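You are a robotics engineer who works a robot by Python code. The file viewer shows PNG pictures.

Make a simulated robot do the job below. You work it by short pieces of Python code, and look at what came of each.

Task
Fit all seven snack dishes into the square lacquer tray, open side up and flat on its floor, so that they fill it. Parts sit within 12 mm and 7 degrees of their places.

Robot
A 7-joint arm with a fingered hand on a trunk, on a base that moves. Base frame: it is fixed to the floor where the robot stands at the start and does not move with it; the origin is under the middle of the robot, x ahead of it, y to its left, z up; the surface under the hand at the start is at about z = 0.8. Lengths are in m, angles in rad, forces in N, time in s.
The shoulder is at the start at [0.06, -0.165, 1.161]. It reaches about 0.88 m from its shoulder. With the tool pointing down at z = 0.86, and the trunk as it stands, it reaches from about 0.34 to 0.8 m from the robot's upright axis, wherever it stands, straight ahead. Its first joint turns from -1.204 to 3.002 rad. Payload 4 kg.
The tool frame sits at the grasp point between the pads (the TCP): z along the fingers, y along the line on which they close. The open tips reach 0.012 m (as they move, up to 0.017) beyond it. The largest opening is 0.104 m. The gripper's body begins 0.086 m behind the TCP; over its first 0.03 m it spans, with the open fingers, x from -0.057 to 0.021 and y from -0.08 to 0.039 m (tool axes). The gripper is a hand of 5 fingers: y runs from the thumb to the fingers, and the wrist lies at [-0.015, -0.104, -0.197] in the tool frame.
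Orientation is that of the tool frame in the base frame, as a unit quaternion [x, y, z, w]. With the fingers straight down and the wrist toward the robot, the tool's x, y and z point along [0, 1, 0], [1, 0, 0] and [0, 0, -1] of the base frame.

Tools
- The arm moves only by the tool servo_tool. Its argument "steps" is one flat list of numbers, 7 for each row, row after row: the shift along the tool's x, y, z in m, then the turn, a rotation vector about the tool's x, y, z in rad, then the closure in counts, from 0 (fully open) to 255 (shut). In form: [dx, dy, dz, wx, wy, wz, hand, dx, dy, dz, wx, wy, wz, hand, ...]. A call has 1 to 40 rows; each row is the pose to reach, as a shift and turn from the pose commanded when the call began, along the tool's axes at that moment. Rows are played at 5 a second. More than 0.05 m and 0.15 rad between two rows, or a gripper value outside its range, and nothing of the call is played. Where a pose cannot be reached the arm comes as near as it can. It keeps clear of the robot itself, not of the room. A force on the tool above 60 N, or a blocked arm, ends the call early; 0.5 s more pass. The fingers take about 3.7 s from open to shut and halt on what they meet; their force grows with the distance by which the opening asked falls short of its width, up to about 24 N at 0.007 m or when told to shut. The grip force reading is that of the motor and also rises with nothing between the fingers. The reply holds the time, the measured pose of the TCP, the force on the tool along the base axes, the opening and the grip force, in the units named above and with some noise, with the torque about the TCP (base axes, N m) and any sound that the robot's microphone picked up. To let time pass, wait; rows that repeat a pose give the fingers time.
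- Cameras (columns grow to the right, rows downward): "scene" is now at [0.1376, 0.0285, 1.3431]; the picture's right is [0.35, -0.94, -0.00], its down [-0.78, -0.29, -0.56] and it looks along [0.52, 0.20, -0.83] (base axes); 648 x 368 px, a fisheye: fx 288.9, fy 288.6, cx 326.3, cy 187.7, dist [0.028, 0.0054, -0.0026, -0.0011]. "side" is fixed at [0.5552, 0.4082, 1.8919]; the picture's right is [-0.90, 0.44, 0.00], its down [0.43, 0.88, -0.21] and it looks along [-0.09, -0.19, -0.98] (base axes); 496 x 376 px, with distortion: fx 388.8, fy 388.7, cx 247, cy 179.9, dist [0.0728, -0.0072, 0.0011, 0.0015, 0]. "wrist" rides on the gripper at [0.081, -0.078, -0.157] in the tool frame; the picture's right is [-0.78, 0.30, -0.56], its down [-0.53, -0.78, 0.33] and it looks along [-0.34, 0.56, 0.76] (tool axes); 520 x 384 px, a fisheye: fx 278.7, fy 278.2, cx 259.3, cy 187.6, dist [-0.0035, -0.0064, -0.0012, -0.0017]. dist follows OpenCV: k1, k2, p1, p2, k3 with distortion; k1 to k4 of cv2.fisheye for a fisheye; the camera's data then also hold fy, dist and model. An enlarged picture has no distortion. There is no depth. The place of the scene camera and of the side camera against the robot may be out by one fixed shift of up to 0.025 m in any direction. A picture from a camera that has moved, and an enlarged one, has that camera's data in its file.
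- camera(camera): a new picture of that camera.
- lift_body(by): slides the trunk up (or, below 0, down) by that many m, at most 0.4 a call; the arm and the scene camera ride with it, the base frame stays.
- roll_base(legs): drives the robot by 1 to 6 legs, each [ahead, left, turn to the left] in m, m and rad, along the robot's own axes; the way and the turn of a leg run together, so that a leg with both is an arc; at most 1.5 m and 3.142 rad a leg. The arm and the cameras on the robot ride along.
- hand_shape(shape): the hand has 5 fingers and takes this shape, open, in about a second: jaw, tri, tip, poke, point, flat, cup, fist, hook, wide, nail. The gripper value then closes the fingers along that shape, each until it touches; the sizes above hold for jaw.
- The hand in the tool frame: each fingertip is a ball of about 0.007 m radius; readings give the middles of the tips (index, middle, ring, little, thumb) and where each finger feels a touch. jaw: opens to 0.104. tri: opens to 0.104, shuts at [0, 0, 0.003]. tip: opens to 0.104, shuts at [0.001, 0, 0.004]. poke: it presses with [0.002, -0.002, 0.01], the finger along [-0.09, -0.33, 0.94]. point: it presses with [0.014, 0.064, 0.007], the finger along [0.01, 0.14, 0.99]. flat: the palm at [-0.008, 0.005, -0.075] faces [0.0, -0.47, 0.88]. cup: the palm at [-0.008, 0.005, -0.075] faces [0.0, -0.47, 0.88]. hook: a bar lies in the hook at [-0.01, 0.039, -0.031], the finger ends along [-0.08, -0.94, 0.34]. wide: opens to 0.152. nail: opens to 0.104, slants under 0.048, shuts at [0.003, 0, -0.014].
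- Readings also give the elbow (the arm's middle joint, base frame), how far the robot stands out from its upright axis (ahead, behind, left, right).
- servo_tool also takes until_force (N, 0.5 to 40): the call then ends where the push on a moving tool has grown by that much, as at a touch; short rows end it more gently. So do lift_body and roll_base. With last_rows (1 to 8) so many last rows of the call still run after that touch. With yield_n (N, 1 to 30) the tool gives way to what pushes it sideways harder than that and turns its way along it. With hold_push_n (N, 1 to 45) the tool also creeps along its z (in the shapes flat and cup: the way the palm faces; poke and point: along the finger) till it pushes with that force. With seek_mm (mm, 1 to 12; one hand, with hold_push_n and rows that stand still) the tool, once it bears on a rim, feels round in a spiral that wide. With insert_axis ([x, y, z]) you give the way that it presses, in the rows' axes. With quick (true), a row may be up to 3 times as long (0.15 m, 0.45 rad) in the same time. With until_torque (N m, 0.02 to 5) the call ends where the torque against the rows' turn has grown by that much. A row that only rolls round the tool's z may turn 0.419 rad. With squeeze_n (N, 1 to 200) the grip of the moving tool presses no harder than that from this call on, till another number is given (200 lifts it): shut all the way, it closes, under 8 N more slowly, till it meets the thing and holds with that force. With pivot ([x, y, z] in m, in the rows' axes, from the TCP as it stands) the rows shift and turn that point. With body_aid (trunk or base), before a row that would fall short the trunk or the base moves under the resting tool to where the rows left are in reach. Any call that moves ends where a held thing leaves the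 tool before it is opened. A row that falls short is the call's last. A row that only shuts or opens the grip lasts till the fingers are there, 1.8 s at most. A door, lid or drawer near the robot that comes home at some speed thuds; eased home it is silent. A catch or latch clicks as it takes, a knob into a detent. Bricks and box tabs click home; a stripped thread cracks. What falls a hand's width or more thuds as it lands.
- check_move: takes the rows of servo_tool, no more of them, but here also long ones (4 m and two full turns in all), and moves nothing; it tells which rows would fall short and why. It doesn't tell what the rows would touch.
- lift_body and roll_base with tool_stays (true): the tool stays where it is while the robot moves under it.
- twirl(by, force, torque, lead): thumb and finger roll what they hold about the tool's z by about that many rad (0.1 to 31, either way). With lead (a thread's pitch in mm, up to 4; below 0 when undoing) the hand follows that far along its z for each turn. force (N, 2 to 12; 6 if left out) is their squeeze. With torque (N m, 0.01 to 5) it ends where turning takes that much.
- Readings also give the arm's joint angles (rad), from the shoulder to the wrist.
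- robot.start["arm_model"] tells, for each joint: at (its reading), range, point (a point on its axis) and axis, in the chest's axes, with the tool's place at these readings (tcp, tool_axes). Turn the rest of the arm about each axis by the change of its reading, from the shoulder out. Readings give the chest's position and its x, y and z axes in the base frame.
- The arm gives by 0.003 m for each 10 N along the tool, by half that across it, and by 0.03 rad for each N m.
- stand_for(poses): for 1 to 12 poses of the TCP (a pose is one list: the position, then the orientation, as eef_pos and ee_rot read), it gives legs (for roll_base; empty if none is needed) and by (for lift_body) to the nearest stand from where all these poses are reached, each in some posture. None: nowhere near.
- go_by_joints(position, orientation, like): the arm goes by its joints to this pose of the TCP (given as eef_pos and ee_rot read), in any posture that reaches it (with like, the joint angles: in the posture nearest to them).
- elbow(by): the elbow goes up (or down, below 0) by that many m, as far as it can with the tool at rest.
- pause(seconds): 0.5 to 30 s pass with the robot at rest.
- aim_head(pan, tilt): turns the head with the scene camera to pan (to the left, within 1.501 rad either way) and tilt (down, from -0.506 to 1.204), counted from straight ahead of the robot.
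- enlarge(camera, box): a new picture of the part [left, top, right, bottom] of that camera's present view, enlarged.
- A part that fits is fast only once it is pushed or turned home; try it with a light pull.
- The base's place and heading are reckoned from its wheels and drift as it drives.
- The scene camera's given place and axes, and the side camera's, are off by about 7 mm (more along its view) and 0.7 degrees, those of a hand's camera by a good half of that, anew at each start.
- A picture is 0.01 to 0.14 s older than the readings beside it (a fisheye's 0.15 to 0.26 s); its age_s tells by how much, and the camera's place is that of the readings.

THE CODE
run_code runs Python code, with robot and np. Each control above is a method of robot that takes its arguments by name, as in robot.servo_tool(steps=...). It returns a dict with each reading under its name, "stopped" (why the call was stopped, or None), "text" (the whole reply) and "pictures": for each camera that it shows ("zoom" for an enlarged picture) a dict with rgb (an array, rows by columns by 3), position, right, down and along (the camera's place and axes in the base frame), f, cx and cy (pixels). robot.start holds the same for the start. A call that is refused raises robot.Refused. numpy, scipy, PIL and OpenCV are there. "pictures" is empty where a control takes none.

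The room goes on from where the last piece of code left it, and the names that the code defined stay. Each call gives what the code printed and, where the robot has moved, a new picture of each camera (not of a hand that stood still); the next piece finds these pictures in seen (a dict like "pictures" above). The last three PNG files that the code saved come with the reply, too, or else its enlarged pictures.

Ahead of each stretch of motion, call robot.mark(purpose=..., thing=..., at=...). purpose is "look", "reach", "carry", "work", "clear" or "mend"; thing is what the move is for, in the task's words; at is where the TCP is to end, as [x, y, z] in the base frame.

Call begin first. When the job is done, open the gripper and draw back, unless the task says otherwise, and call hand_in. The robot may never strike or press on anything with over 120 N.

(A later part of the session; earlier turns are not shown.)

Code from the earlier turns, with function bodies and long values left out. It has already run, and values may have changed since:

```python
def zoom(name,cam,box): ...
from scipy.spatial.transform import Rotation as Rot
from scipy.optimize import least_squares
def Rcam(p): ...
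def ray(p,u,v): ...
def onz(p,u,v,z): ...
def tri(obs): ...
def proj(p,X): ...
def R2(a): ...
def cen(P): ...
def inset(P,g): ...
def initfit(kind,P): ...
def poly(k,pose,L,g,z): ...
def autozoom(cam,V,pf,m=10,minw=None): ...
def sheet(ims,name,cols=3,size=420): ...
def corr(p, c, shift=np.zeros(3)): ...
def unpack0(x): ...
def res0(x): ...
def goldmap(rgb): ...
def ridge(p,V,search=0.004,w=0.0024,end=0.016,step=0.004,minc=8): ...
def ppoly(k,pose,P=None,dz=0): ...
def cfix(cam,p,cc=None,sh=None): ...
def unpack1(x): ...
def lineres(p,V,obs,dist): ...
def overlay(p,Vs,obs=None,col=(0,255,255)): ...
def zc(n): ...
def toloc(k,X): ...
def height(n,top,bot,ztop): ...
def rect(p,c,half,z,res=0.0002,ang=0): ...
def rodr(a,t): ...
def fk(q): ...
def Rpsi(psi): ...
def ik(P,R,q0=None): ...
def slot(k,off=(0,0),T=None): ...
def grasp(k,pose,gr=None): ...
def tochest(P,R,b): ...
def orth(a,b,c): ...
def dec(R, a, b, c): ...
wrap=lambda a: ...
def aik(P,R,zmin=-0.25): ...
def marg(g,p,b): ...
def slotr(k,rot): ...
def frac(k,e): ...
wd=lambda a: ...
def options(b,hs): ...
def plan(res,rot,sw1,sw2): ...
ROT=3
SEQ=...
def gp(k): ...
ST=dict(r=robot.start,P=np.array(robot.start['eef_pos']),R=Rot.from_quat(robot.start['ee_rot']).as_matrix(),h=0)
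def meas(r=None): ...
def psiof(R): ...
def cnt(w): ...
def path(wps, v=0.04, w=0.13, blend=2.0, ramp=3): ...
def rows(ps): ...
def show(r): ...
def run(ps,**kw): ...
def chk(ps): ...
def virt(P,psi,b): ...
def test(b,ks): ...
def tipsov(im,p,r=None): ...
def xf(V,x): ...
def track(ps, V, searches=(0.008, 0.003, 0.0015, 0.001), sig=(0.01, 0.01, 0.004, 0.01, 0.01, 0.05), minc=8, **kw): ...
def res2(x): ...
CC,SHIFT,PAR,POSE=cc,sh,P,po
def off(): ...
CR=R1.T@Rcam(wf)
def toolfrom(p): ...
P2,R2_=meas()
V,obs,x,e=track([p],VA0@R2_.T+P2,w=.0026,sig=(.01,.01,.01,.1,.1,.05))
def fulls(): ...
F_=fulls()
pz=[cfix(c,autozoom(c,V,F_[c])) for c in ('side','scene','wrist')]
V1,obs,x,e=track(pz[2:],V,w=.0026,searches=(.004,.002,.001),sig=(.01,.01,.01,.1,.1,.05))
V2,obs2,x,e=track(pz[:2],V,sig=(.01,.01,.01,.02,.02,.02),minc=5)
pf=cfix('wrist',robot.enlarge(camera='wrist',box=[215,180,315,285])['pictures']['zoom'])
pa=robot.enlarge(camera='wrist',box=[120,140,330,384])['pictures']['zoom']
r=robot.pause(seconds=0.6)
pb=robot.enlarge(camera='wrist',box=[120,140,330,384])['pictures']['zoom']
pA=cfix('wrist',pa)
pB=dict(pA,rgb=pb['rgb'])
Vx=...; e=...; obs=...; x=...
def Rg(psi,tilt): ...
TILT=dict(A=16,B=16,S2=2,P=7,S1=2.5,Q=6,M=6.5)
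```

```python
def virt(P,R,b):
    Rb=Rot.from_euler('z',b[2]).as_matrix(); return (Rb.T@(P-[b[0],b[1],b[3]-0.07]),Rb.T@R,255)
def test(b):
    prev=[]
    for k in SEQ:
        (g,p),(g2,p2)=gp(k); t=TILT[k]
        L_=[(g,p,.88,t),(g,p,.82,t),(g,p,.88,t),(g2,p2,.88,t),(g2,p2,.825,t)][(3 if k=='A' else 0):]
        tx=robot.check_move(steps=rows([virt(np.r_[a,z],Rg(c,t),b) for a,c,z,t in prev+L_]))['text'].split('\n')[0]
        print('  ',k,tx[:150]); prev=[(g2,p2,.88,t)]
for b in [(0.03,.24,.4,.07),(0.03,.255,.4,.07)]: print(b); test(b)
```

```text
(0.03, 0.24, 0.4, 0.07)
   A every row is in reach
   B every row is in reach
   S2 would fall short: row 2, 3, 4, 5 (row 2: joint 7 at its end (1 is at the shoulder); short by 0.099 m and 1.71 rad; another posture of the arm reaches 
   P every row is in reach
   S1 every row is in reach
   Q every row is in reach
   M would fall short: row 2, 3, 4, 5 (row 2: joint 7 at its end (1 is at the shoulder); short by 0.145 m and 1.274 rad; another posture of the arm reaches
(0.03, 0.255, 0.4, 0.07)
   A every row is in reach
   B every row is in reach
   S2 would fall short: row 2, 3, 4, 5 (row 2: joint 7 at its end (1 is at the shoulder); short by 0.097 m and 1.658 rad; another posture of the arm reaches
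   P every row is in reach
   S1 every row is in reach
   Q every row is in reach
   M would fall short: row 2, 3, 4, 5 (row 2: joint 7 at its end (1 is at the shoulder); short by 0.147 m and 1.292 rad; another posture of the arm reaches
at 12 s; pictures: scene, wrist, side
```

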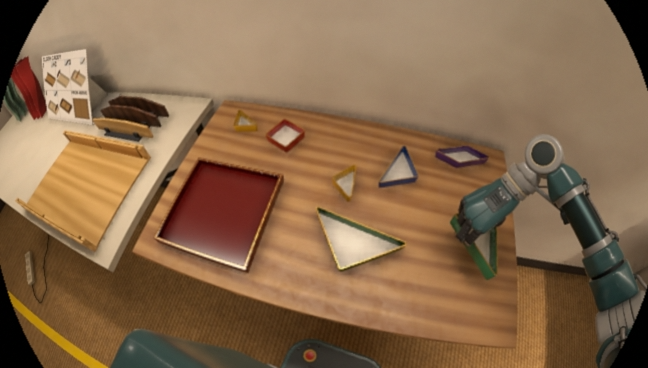

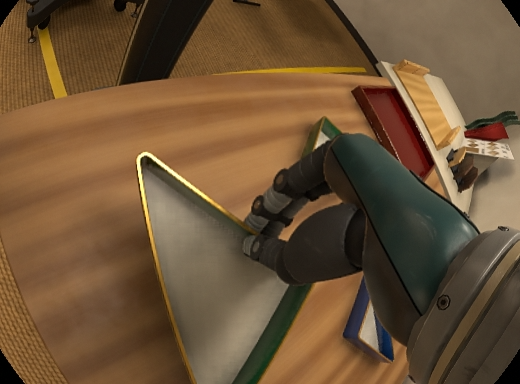

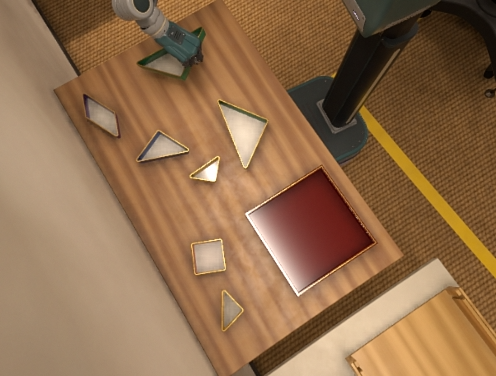

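```python
def kabsch(A,B):
    R=Rot.align_vectors(B-B.mean(0),A-A.mean(0))[0].as_matrix(); return B.mean(0)-R@A.mean(0),R
def target(sl,offT=(0,0),dz=0.006):
    po=slotr(sl,ROT); po[:2]+=R2(POSE['T'][2])@np.array(offT); return ppoly(sl,po,dz=dz)
VH=((Vx-P2)@R2_+(V2-P2)@R2_)/2
Pt,Rt=kabsch(VH,target('A',(0.008,0),dz=0.06)); print(Pt,Rt)
b=(0.03,.25,.4,.07); Pv,Rv,_=virt(Pt,Rt,b)
Vn=VH@ST['R'].T; nrm=np.cross(Vn[1]-Vn[0],Vn[2]-Vn[0]); nrm/=np.linalg.norm(nrm)
Rl=Rot.align_vectors([[0,0,1.]],[nrm])[0].as_matrix()@ST['R']
Rl=Rot.from_euler('z',-0.1).as_matrix()@Rl
ps_=path([(ST['P']+[-.005,.012,.008],Rl,255),(Pv,Rv,255)],v=0.025,w=0.10,blend=3); print(len(ps_),Pv)
r=run(ps_)
```

```text
[0.3096 0.4489 0.8861] [[-0.8249  0.5507 -0.1276]
 [ 0.5644  0.7901 -0.239 ]
 [-0.0308 -0.2692 -0.9626]]
23 [0.335  0.0743 0.8861]
t 16.7 stopped: None pos [0.3359 0.0746 0.887 ] psi 32.32 zaxis [-0.2106 -0.1689 -0.9629] err [0.9335 0.3119 0.9276] F [0.1, 0.4, -1.3] T [0.06, -0.07, -0.02] w 0.0 g 23.9
  q [0.625, 0.286, -1.152, 2.183, 0.464, -1.838, 0.792] elbow [0.2632, -0.2453, 0.9676] chest [0.0021, -0.002, 1.232]
  tips [[0.0093, 0.0054, 0.004], [-0.0075, 0.0045, 0.0039], [-0.0246, -0.0049, -0.0655], [-0.0375, -0.0068, -0.071], [0.0001, -0.0073, 0.0021]] {'touch': [[0.0092, 0.0009, 0.0037], [-0.0053, 0.0003, 0.0052], None, None, [0.0004, -0.0029, 0.0021]], "joints allow a turn about the tool's z of": [0.349, -4.014]}
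at 17 s; pictures: scene, wrist, side
```

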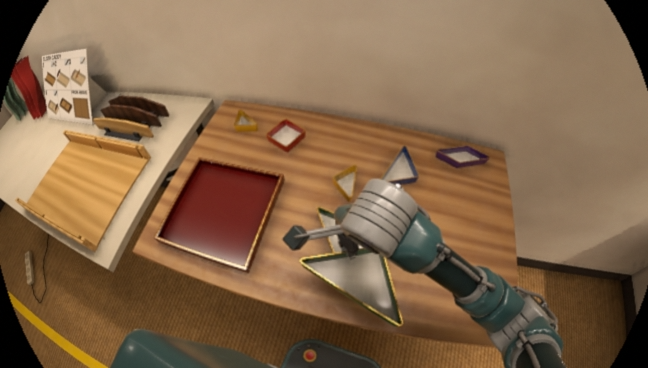

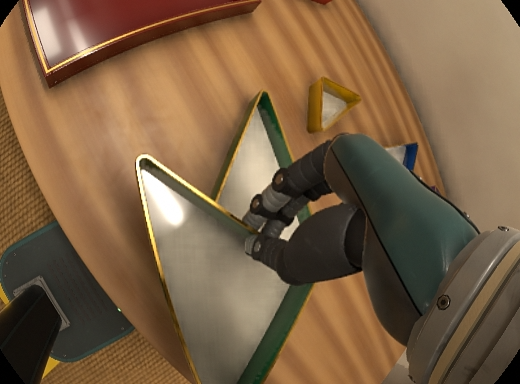

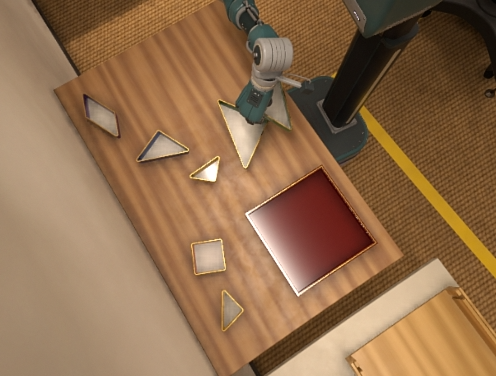

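```python
F_=fulls(); P3,R3=meas()
W3={k:autozoom('wrist',ppoly(k,POSE[k]),F_['wrist']) for k in ('T','B','S1')}
def held(VH,cams=('side','scene'),**kw):
    P,R=meas(); V=VH@R.T+P; F=fulls()
    pz=[cfix(c,autozoom(c,V,F[c])) for c in cams]
    V2,obs,x,e=track(pz,V,**{**dict(sig=(.01,.01,.01,.05,.05,.05),minc=5),**kw})
    return V2,[overlay(p,[V2],o) for p,o in zip(pz,obs)],e
Vf,im1,e=held(VH); print(e,Vf,(Vf-P3)@R3)
Vw,im2,e=held(VH,('wrist',),w=.003); print(e,Vw,(Vw-P3)@R3)
def pnp(items,searches=(.005,.002,.001),w=.0028):
    c=np.zeros(6)
    for sr in searches:
        ob=[ridge(corr(p,c),V,search=sr,w=w) for p,V in items]; ds=[np.linalg.norm(V.mean(0)-p['position']) for p,V in items]
        f=lambda c:np.concatenate([lineres(corr(p,c),V,o,d)/.0005 for (p,V),o,d in zip(items,ob,ds) if len(o)]+[c/np.r_[[.004]*3,[.008]*3]])
        s=least_squares(f,c,loss='soft_l1',x_scale=.001); c=s.x
    return c,[overlay(corr(p,c),[V],o) for (p,V),o in zip(items,ob)],np.median(abs(s.fun))*.5
c3,im3,e=pnp([(cfix('wrist',W3[k]),ppoly(k,POSE[k])) for k in ('T','B')]); print(c3,e)
p=corr(cfix('wrist',W3['T']),c3); print(R3.T@(W3['T']['position']-P3),Rot.from_matrix(R3.T@Rcam(W3['T'])@CR.T).as_rotvec(),R3.T@(p['position']-P3),Rot.from_matrix(R3.T@Rcam(p)@CR.T).as_rotvec())
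sheet(im1+im2+im3,'sheet.png',cols=3,size=520)
```

```text
0.19127620015809463 [[ 0.2826  0.1615  0.8942]
 [ 0.2264 -0.0606  0.8965]
 [ 0.3656  0.0224  0.8935]] [[ 0.1016 -0.001  -0.0104]
 [-0.0553 -0.1611  0.0368]
 [-0.0601 -0.0042 -0.0037]]
0.15052692251565422 [[ 0.2837  0.1609  0.8903]
 [ 0.226  -0.0609  0.8935]
 [ 0.3658  0.0213  0.8911]] [[ 0.1007  0.0006 -0.0068]
 [-0.0552 -0.1607  0.0398]
 [-0.0611 -0.004  -0.0013]]
[-0.0015 -0.0017 -0.0014 -0.0025  0.0027  0.0018] 0.11092247484026047
[ 0.0808 -0.0777 -0.157 ] [-0.0028  0.0009  0.0011] [ 0.0852 -0.0806 -0.1576] [-0.0008 -0.0007  0.01  ]
at 17 s; pictures: sheet.png
```

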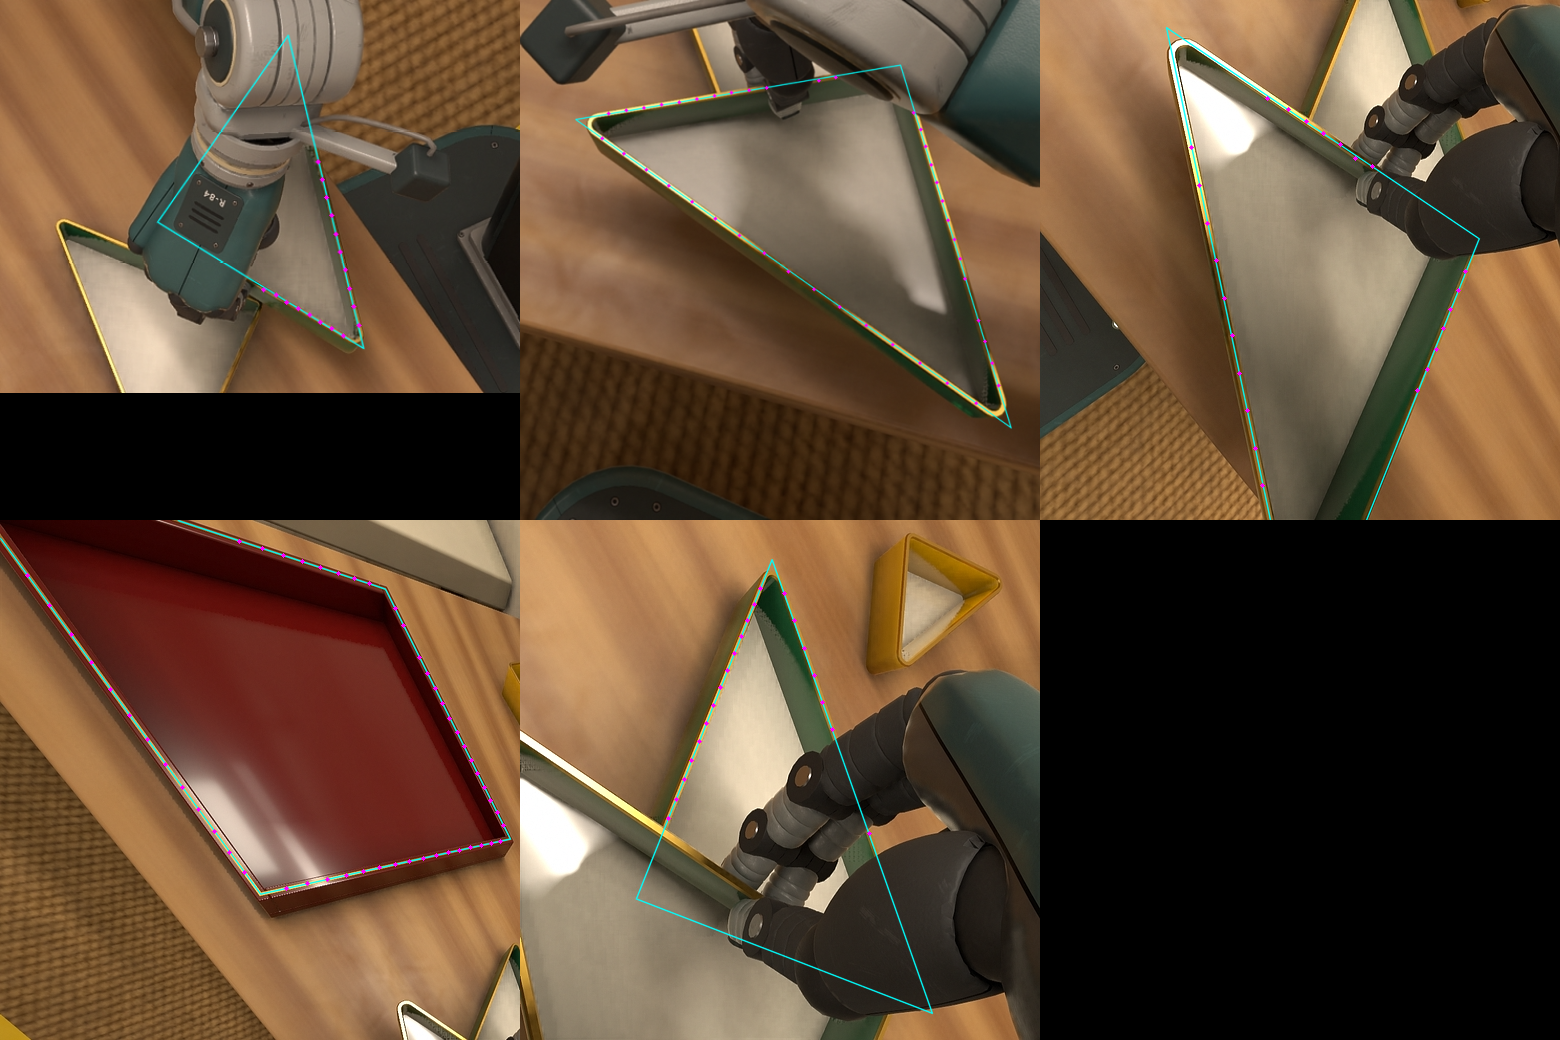

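```python
VH=(Vf-P3)@R3
th=0.4; Vm=np.array([[np.sin(th),-(1-np.cos(th))],[1-np.cos(th),np.sin(th)]])/th
leg=np.linalg.solve(Vm,[0.03,0.25]); print(leg)
r=robot.roll_base(legs=[[float(leg[0]),float(leg[1]),th]]); ST['r']=r; ST['P'],ST['R']=meas(r); show(r); print(r['robot x, y, heading'])
```

```text
[0.0796 0.2407]
t 19.0 stopped: None pos [0.3121 0.4518 0.887 ] psi 55.95 zaxis [-0.1232 -0.24   -0.9629] err [0. 0. 0.] F [0.2, 0.0, -2.9] T [0.09, -0.08, 0.0] w 0.0 g 24.7
  q [0.625, 0.286, -1.152, 2.182, 0.464, -1.836, 0.791] elbow [0.3709, 0.1279, 0.9679] chest [0.0351, 0.248, 1.2315]
  tips [[0.0093, 0.0054, 0.004], [-0.0075, 0.0045, 0.0039], [-0.0246, -0.0049, -0.0655], [-0.0375, -0.0068, -0.071], [0.0001, -0.0073, 0.0021]] {'touch': [[0.009, 0.0007, 0.0045], [-0.0057, 0.0012, 0.0054], None, None, [0.0, -0.0036, 0.0022]]}
[0.0345, 0.2472, 0.416]
at 19 s; pictures: scene, wrist, side
```

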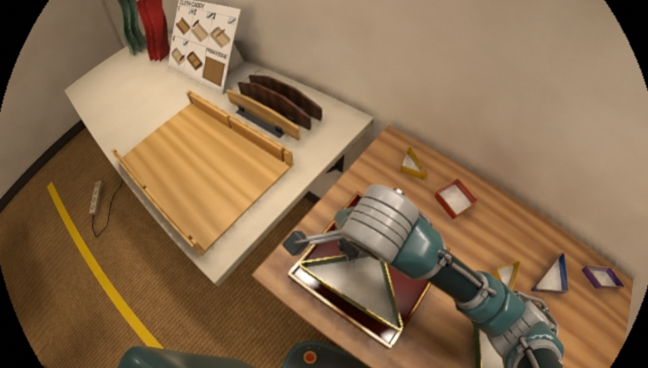

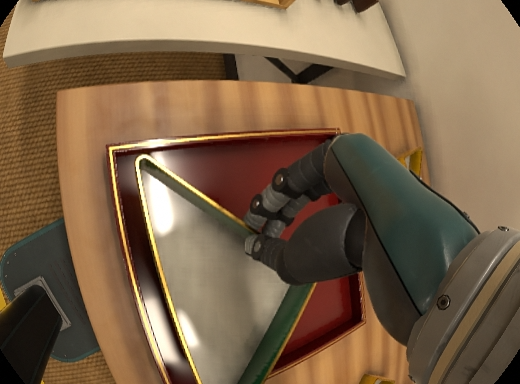

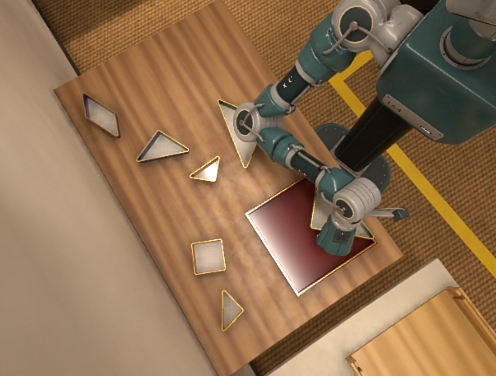

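```python
F_=fulls(); P4,R4=meas()
def pnp(items,searches=(.008,.004,.002,.001),w=.0028,sg=(.006,.012),minc=8):
    c=np.zeros(6)
    for sr in searches:
        ob=[ridge(corr(p,c),V,search=sr,w=w,minc=minc) for p,V in items]; ds=[np.linalg.norm(V.mean(0)-p['position']) for p,V in items]
        f=lambda c:np.concatenate([lineres(corr(p,c),V,o,d)/.0005 for (p,V),o,d in zip(items,ob,ds) if len(o)]+[c/np.r_[[sg[0]]*3,[sg[1]]*3]])
        s=least_squares(f,c,loss='soft_l1',x_scale=.001); c=s.x
    return c,[overlay(corr(p,c),[V],o) for (p,V),o in zip(items,ob)],np.median(abs(s.fun))*.5
VT=ppoly('T',POSE['T'])
zw=[cfix('wrist',robot.enlarge(camera='wrist',box=b)['pictures']['zoom']) for b in ([95,110,350,260],[95,200,200,384],[260,250,390,384])]
cw,im1,e=pnp([(p,VT) for p in zw]); print(cw,e)
pw=corr(zw[0],cw); p3=corr(cfix('wrist',W3['T']),c3)
# true tool pose in the world from the same camera-to-tool relation as before the drive
Rw=Rcam(pw)@Rcam(p3).T@R3; Pw=pw['position']+Rcam(pw)@Rcam(p3).T@(P3-p3['position'])
print('drift',Pw-P4,Rot.from_matrix(Rw@R4.T).as_rotvec())
its=[(cfix('scene',autozoom('scene',ppoly(k,POSE[k]),F_['scene'])),ppoly(k,POSE[k])) for k in ('T','Q','M','P')]
cs,im2,e=pnp(its); print(cs,e); pq=corr(its[0][0],cs); Rd=Rcam(pq)@Rcam(its[0][0]).T
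print(pq['position']-its[0][0]['position'],Rot.from_matrix(Rd).as_rotvec(),'at tool',pq['position']+Rd@(P4-its[0][0]['position'])-P4,'shift turned',Rot.from_euler('z',.416).apply(SHIFT)-SHIFT)
sheet(im1+im2,'sheet.png',cols=4,size=440)
```

```text
[ 0.0005  0.0042 -0.0007 -0.0066 -0.003   0.0048] 0.08118030849961978
drift [ 0.0006 -0.0068 -0.0001] [-0.0005  0.0073 -0.0039]
[ 0.0036  0.0023 -0.0011  0.0008  0.0025  0.0043] 0.2352213618060127
[ 0.0007 -0.0044 -0.0004] [ 0.0008 -0.0003 -0.005 ] at tool [ 0.0014 -0.0048 -0.0003] shift turned [-0.0043 -0.0041  0.    ]
at 19 s; pictures: sheet.png
```

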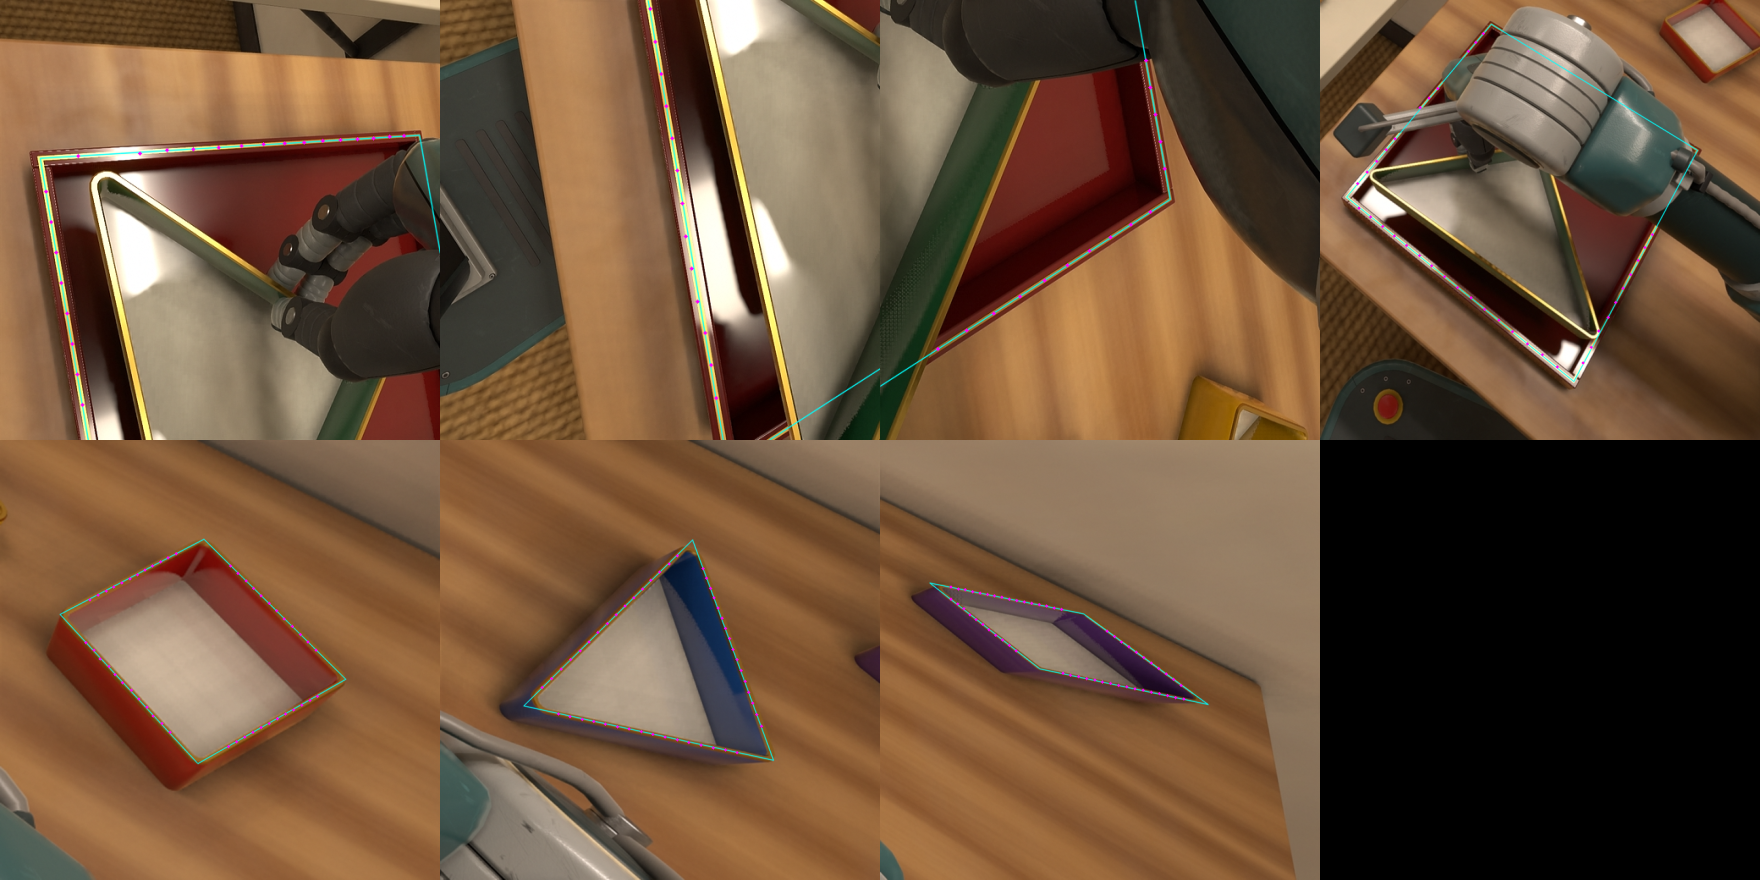

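```python
dd=np.array([0.0012,-0.0052,0]); Rz=Rot.from_euler('z',0.0047).as_matrix()
W2O=lambda X:Rz@(X-P4-dd)+P4
for k in POSE: POSE[k]=np.r_[W2O(np.r_[POSE[k][:2],0])[:2],POSE[k][2]+0.0047]
def setcam(cam,raw,true):
    R=Rcam(raw); CC[cam]=np.r_[R.T@(W2O(true['position'])-SHIFT-raw['position']),Rot.from_matrix(R.T@Rz@Rcam(true)).as_rotvec()]
raw={c:robot.camera(camera=c)['pictures'][c] for c in ('side','scene')}
setcam('side',raw['side'],cfix('side',raw['side'])); setcam('scene',raw['scene'],corr(cfix('scene',raw['scene']),cs))
PLACED={}
def tl(V): # into the tray's frame, mm
    V=np.atleast_2d(V); return np.c_[(V[:,:2]-POSE['T'][:2])@R2(POSE['T'][2]),V[:,2]-PAR['ZR']]*1000
def wzoom(boxes): return [cfix('wrist',robot.enlarge(camera='wrist',box=b)['pictures']['zoom']) for b in boxes]
def measure(VH,boxes=([95,100,350,260],[95,200,260,384],[240,240,400,384]),cams=('side','scene','wrist'),searches=(.006,.003,.0015,.001)):
    P,R=meas(); V=VH@R.T+P; F=fulls(); refs=[ppoly('T',POSE['T'])]+list(PLACED.values())
    zw=wzoom(boxes); cw,_,e=pnp([(p,X) for p in zw for X in refs],searches=(.004,.002,.001),sg=(.002,.005))
    pz=[cfix(c,autozoom(c,V,F[c],m=16)) for c in cams]; pz=[corr(p,cw) if c=='wrist' else p for p,c in zip(pz,cams)]
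    V2,obs,x,e2=track(pz,V,sig=(.01,.01,.01,.05,.05,.05),minc=5,w=.0028,searches=searches)
    print('pnp',cw,round(e,2),'fit',x,round(e2,2)); print('in tray',tl(V2).round(1).tolist()); print('in hand',(1000*(V2-P)@R).round(1).tolist())
    ims=[overlay(dict(p,rgb=overlay(p,refs,col=(0,255,0))),[V2],o) for p,o in zip(pz,obs)]
    sheet(ims,'sheet.png',cols=3,size=640)
    return V2,(V2-P)@R
Vc,VH=measure(VH); print(tl(target('A')))
```

```text
pnp [-0.0009  0.0003 -0.0012 -0.0021 -0.0029  0.0019] 0.08 fit [-0.0017 -0.0009 -0.0015  0.0119 -0.0058 -0.0014] 0.21
in tray [[-109.7, 108.5, 63.6], [-100.4, -120.5, 63.7], [9.4, -1.3, 62.8]]
in hand [[102.5, -2.3, -9.5], [-54.1, -162.1, 40.2], [-59.2, -5.7, -2.3]]
[[-117.5372  114.607     6.    ]
 [-117.5372 -114.607     6.    ]
 [  -2.9302   -0.        6.    ]]
at 19 s; pictures: sheet.png
```

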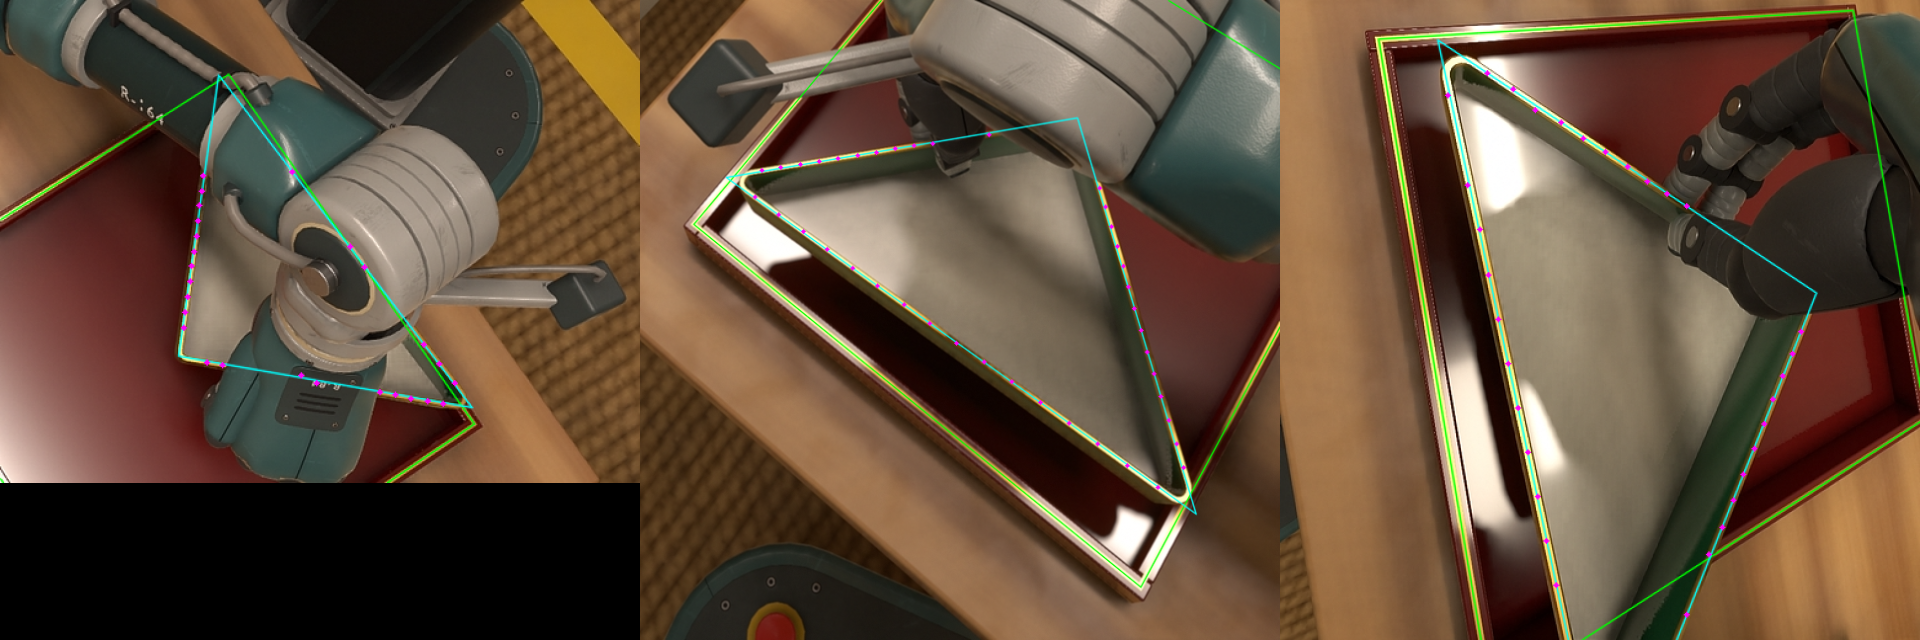

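```python
Pt,Rt=kabsch(VH,target('A',(0.004,-0.001),dz=0.011))
r=run(path([(Pt+[0,0,.028],Rt,255,.015),(Pt,Rt,255,.010)],blend=2)+[(Pt,Rt,255)])
Vc,VH=measure(VH)
```

```text
t 20.6 stopped: None pos [0.3044 0.4518 0.8338] psi 53.53 zaxis [-0.1276 -0.2355 -0.9635] err [-0.9597 -1.1513 -1.0844] F [0.2, 0.0, -2.3] T [0.1, -0.06, 0.01] w 0.0 g 24.0
  q [0.546, 0.311, -1.225, 2.108, 0.342, -1.717, 0.819] elbow [0.3513, 0.1138, 0.956] chest [0.0351, 0.2479, 1.2315]
  tips [[0.0092, 0.0064, 0.0045], [-0.0105, 0.0045, 0.0037], [-0.0246, -0.0049, -0.0655], [-0.0375, -0.0068, -0.071], [0.0008, -0.007, 0.0016]] {'touch': [[0.0099, 0.0018, 0.0054], [-0.0091, 0.001, 0.0043], None, None, [-0.0001, -0.0028, 0.0022]], "joints allow a turn about the tool's z of": [0.524, -4.014]}
pnp [ 0.0003 -0.0014 -0.0033 -0.0016 -0.0007  0.0023] 0.04 fit [-0.0001  0.0026  0.0009 -0.0112 -0.0392 -0.0226] 0.38
in tray [[-111.7, 116.0, 7.6], [-117.1, -113.1, 11.5], [0.1, -1.1, 13.7]]
in hand [[102.8, 2.6, -8.4], [-50.0, -161.5, 38.6], [-58.8, -6.0, -6.1]]
at 21 s; pictures: scene, wrist, side, sheet.png
```

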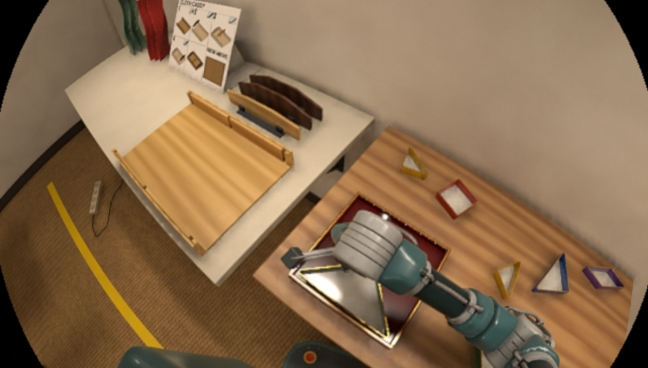

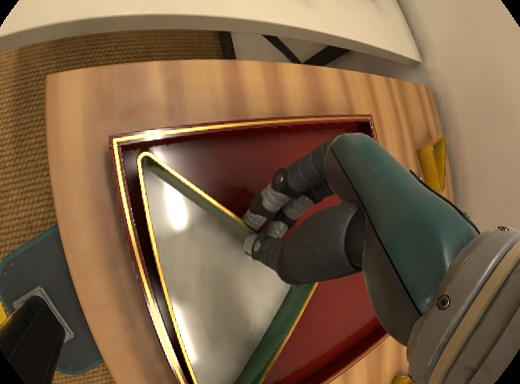

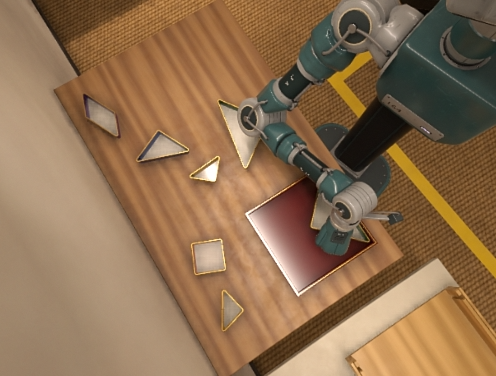

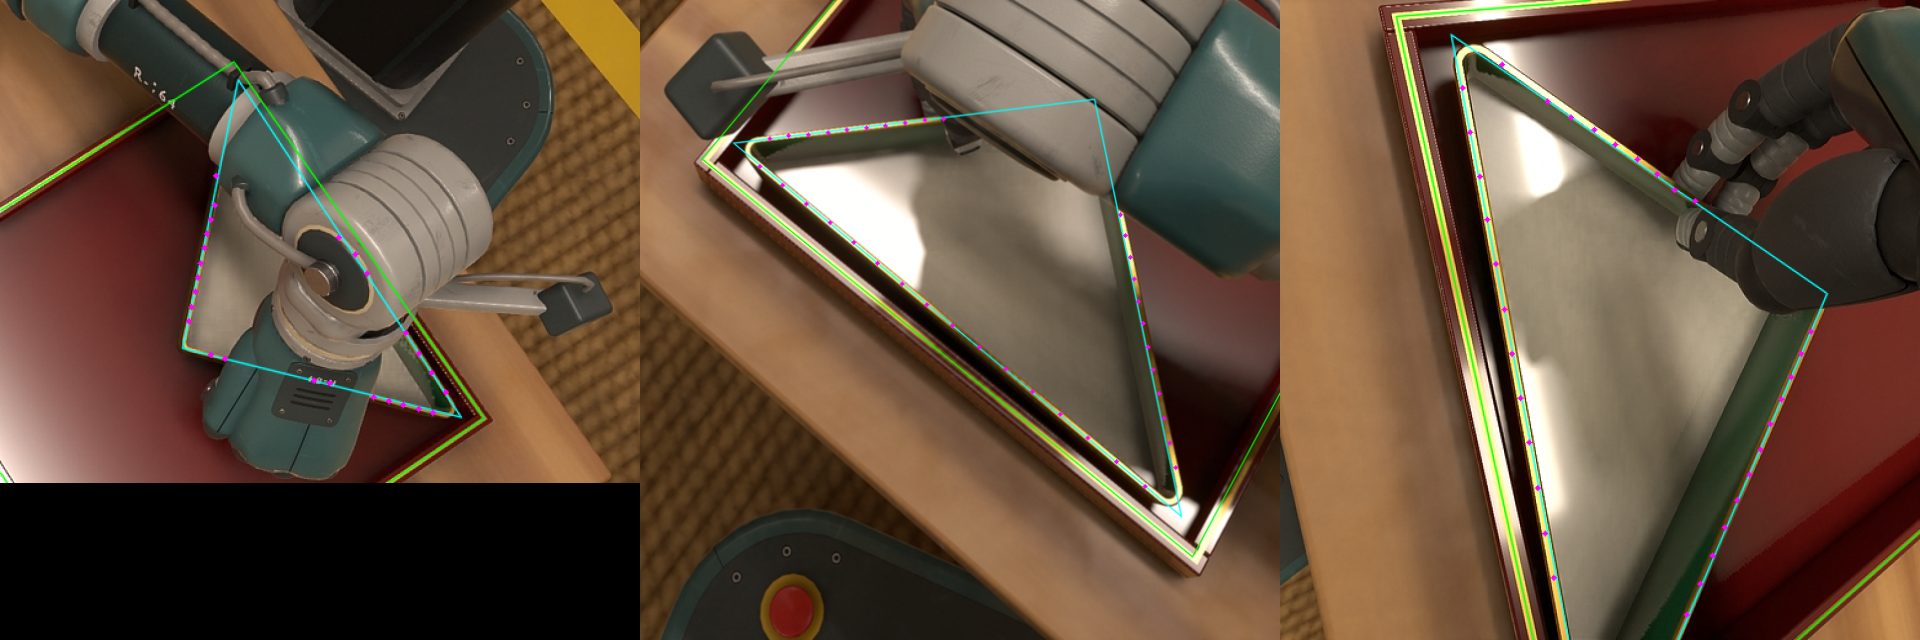

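```python
Pt,Rt=kabsch(VH,target('A',(-0.0012,-0.001),dz=0.008))
r=run(path([(Pt,Rt,255,.002),(Pt-[0,0,.007],Rt,255,.0015)],w=.015,blend=1),until_force=3.5)
Vc,VH=measure(VH)
```

```text
t 22.3 stopped: stopped in row 6: the force on the tool changed by as much as was asked; the commanded pose now lies on the row's line, as far along as the tool got pos [0.2992 0.4498 0.8319] psi 55.22 zaxis [-0.1538 -0.2259 -0.9619] err [0. 0. 0.] F [-0.2, -0.2, -1.3] T [0.04, -0.06, -0.02] w 0.0 g 23.0
  q [0.534, 0.326, -1.213, 2.115, 0.374, -1.686, 0.799] elbow [0.3499, 0.1067, 0.9509] chest [0.035, 0.2477, 1.2315]
  tips [[0.01, 0.0069, 0.0038], [-0.0098, 0.0057, 0.004], [-0.0246, -0.0049, -0.0655], [-0.0375, -0.0068, -0.071], [0.0001, -0.0064, 0.0017]] {'touch': [[0.0102, 0.0023, 0.0049], [-0.0109, 0.002, 0.0052], None, None, [-0.0003, -0.0012, 0.0012]], "joints allow a turn about the tool's z of": [0.524, -4.014], 'stopped in row 6': "the force on the tool changed by as much as was asked; the commanded pose now lies on the row's line, as far along as the tool got"}
pnp [-0.0016 -0.0031 -0.0015  0.0012 -0.0026  0.0015] 0.01 fit [ 0.      0.     -0.0004 -0.0002  0.0134 -0.0054] 0.26
in tray [[-118.0, 113.0, 9.5], [-119.0, -116.2, 9.1], [-4.0, -2.0, 8.3]]
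in hand [[102.5, 3.1, -8.8], [-49.4, -161.7, 38.7], [-59.1, -5.9, -4.7]]
at 22 s; pictures: scene, wrist, side, sheet.png
```

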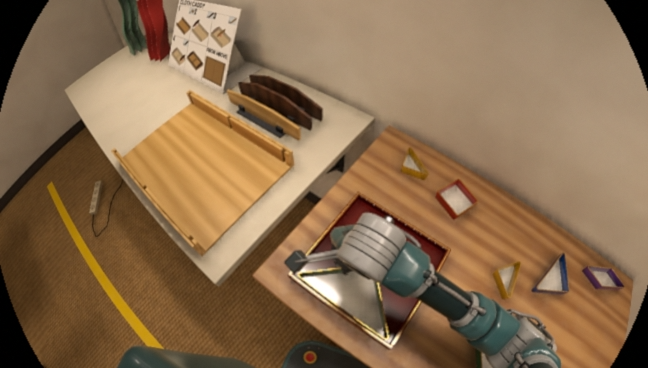

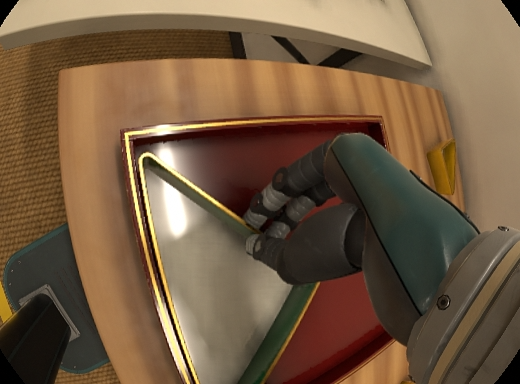

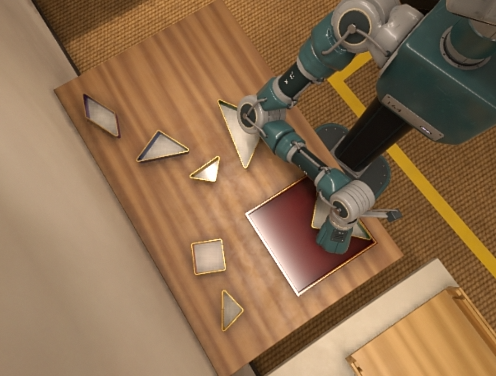

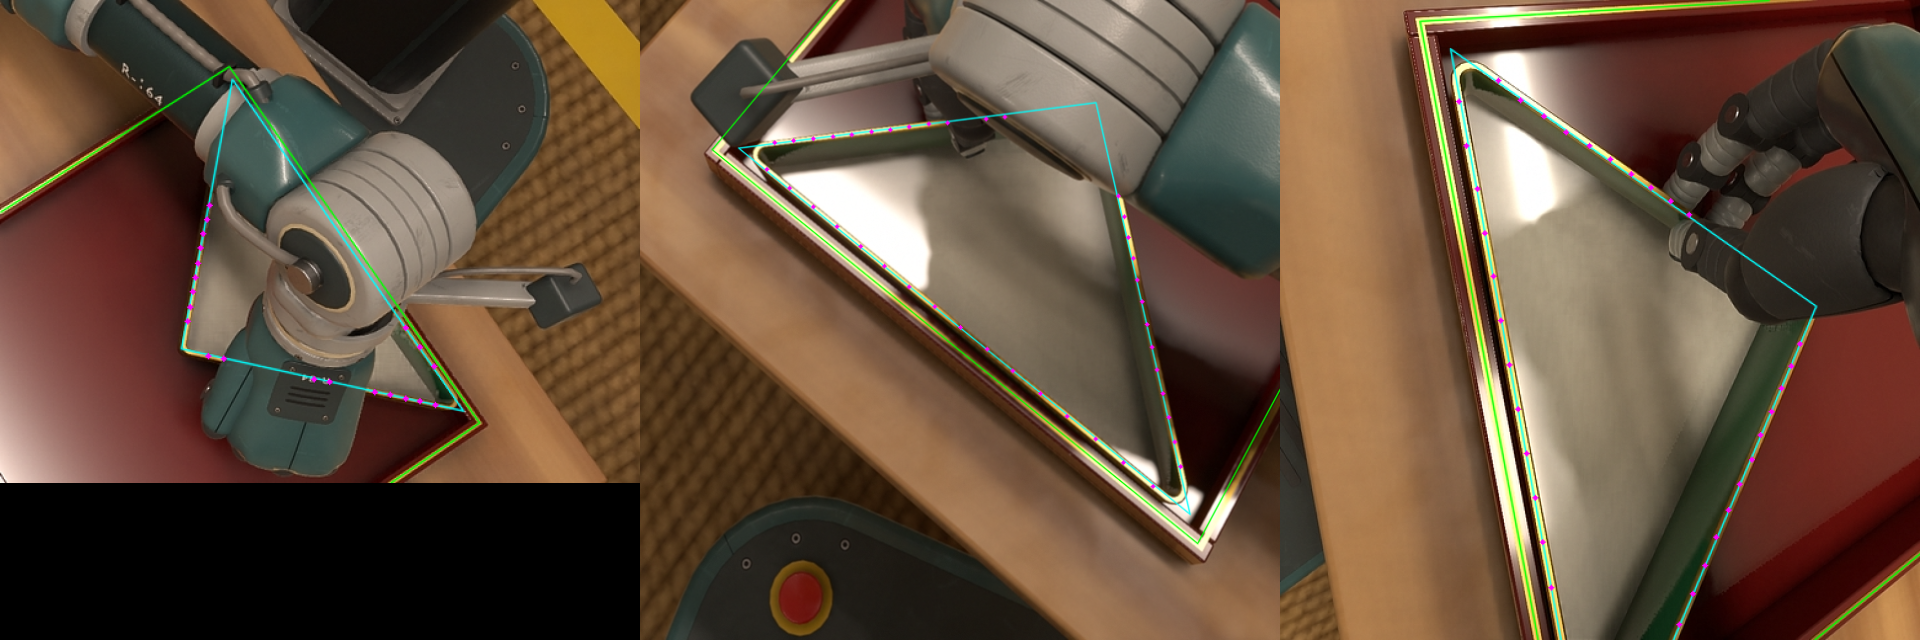

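```python
Pn=ST['P']-[0,0,.0025]
r=run([(ST['P']-[0,0,.0013],ST['R'],255)]+[(Pn,ST['R'],255)]*2)
Vc,VH=measure(VH)
```

```text
t 23.1 stopped: None pos [0.2993 0.4491 0.8312] psi 55.22 zaxis [-0.1562 -0.2271 -0.9613] err [ 0.1 -0.7  1.8] F [-0.4, 1.4, 2.8] T [0.06, -0.07, -0.02] w 0.0 g 23.7
  q [0.532, 0.328, -1.21, 2.112, 0.379, -1.682, 0.798] elbow [0.3499, 0.1067, 0.9509] chest [0.0353, 0.2481, 1.2317]
  tips [[0.009, 0.0067, 0.004], [-0.011, 0.0049, 0.0036], [-0.0246, -0.0049, -0.0655], [-0.0375, -0.0068, -0.071], [0.0003, -0.0072, 0.0026]] {'touch': [[0.0094, 0.0018, 0.0041], [-0.0112, 0.0012, 0.0047], None, None, [0.0004, -0.002, 0.0006]], "joints allow a turn about the tool's z of": [0.524, -4.014]}
pnp [-0.0012 -0.0017 -0.002   0.0003 -0.0017  0.0018] 0.02 fit [-0.0002  0.001   0.0004 -0.0082 -0.0082 -0.0008] 0.31
in tray [[-117.9, 113.3, 7.9], [-119.1, -115.8, 9.9], [-4.0, -1.8, 8.5]]
in hand [[103.1, 4.1, -8.1], [-48.7, -161.4, 37.5], [-58.5, -5.5, -5.7]]
at 23 s; pictures: scene, wrist, side, sheet.png
```

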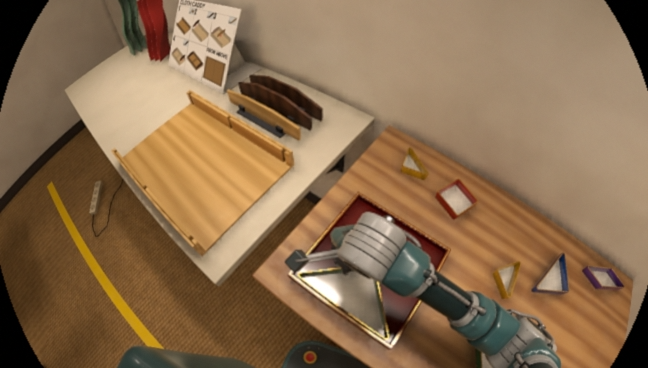

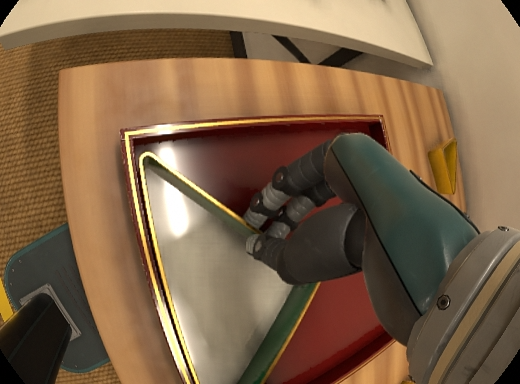

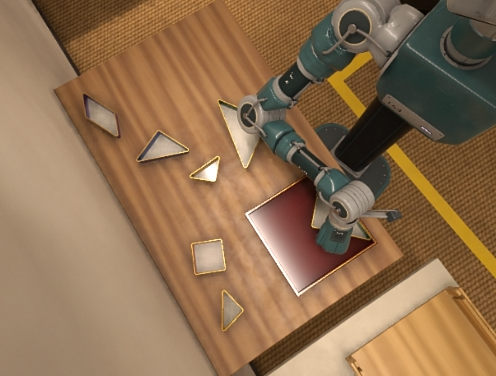

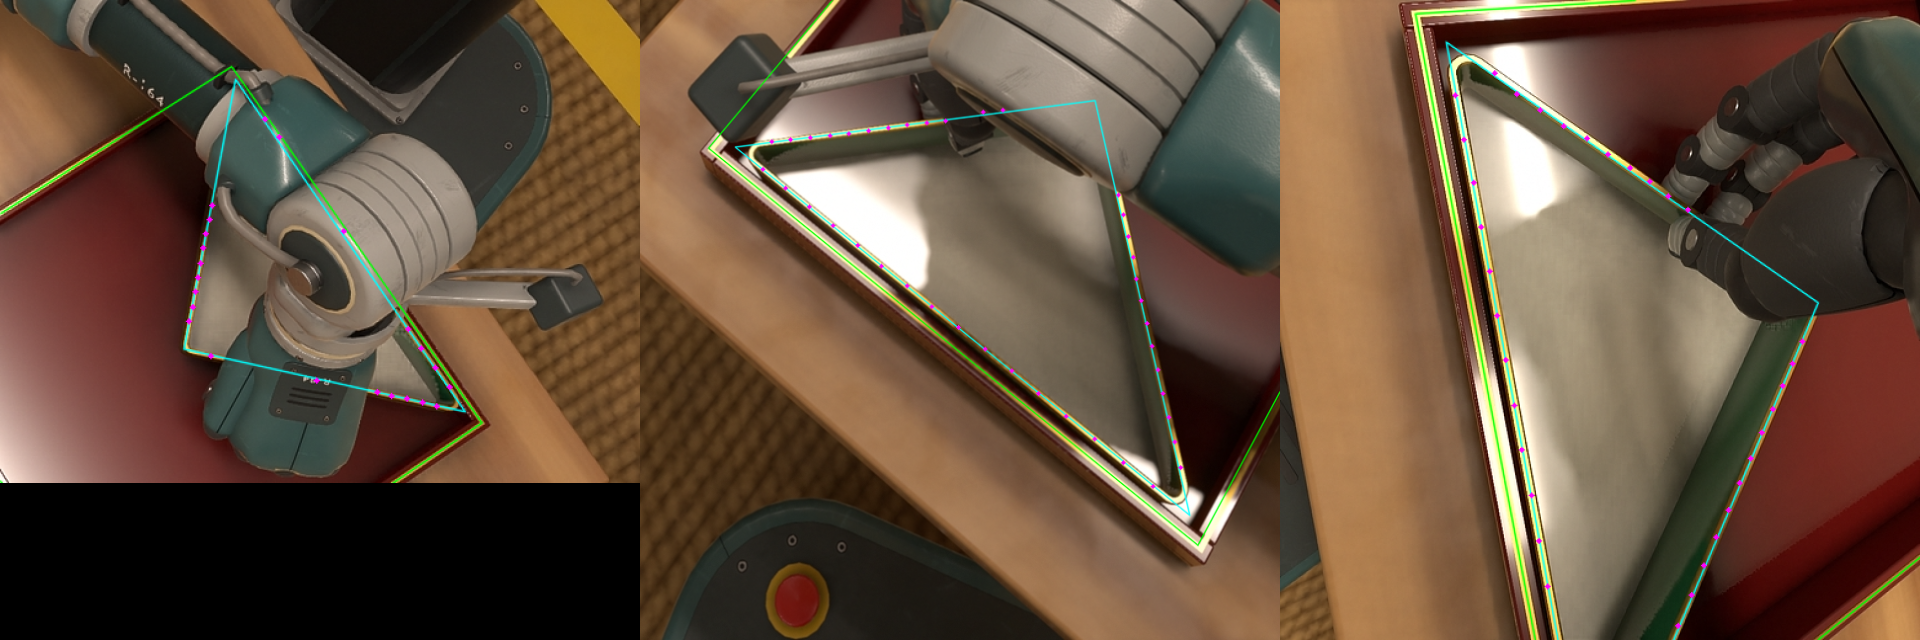

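```python
PIN=np.array([0,-0.001,0.003]); OP=cnt(.021)
SEQ['B']=('B',1,1,.655,True); TILT['B']=15
def gpose(k,depth=0.012,pose=None):
    sl,e,e1,f,ti=SEQ[k]; g,p=grasp(k,POSE[k] if pose is None else pose,(e1,f,ti)); R=Rg(p,TILT[k])
    return np.r_[g,PAR['ZR']-depth]-R@PIN,R
robot.mark(purpose='clear',thing='first large green snack dish',at=list(ST['P']+[0,0,.04]))
r=run([(ST['P']+[0,0,.001],ST['R'],OP)])
Pg,Rq=gpose('B')
robot.mark(purpose='reach',thing='second large green snack dish',at=list(Pg))
r=run(path([(ST['P']+[0,0,.04],ST['R'],OP,.02),(Pg+[0,0,.05],Rq,OP),(Pg+[0,0,.032],Rq,OP,.012)]))
```

```text
t 23.9 stopped: None pos [0.2989 0.4472 0.8302] psi 55.22 zaxis [-0.1587 -0.2283 -0.9606] err [-0.3 -2.6 -0.2] F [-0.5, -0.4, 1.1] T [-0.01, -0.03, 0.0] w 0.0055 g 0.1
  q [0.531, 0.332, -1.21, 2.114, 0.379, -1.679, 0.796] elbow [0.3477, 0.1055, 0.9532] chest [0.0356, 0.248, 1.2316]
  tips [[0.01, 0.0086, 0.0035], [-0.0104, 0.008, 0.0041], [-0.0246, -0.0049, -0.0655], [-0.0375, -0.0068, -0.071], [-0.0005, -0.0107, 0.0027]] {"joints allow a turn about the tool's z of": [0.524, -4.014]}
t 27.6 stopped: None pos [0.3566 0.1263 0.85  ] psi 130.45 zaxis [ 0.158  -0.1995 -0.9671] err [ 0.5706 -0.7425 -2.4628] F [0.2, -0.4, -0.3] T [-0.02, 0.02, 0.04] w 0.0212 g 0.1
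  q [0.438, 1.506, -1.068, 2.342, 1.442, -0.986, -1.122] elbow [0.3141, -0.1815, 1.2011] chest [0.0364, 0.2451, 1.2318]
  tips [[0.009, 0.017, 0.0041], [-0.0087, 0.018, 0.0035], [-0.0249, -0.0071, -0.0561], [-0.0369, -0.0077, -0.0619], [-0.0002, -0.0181, 0.0034]] {"joints allow a turn about the tool's z of": [0.873, -3.142]}
at 28 s; pictures: scene, wrist, side
```

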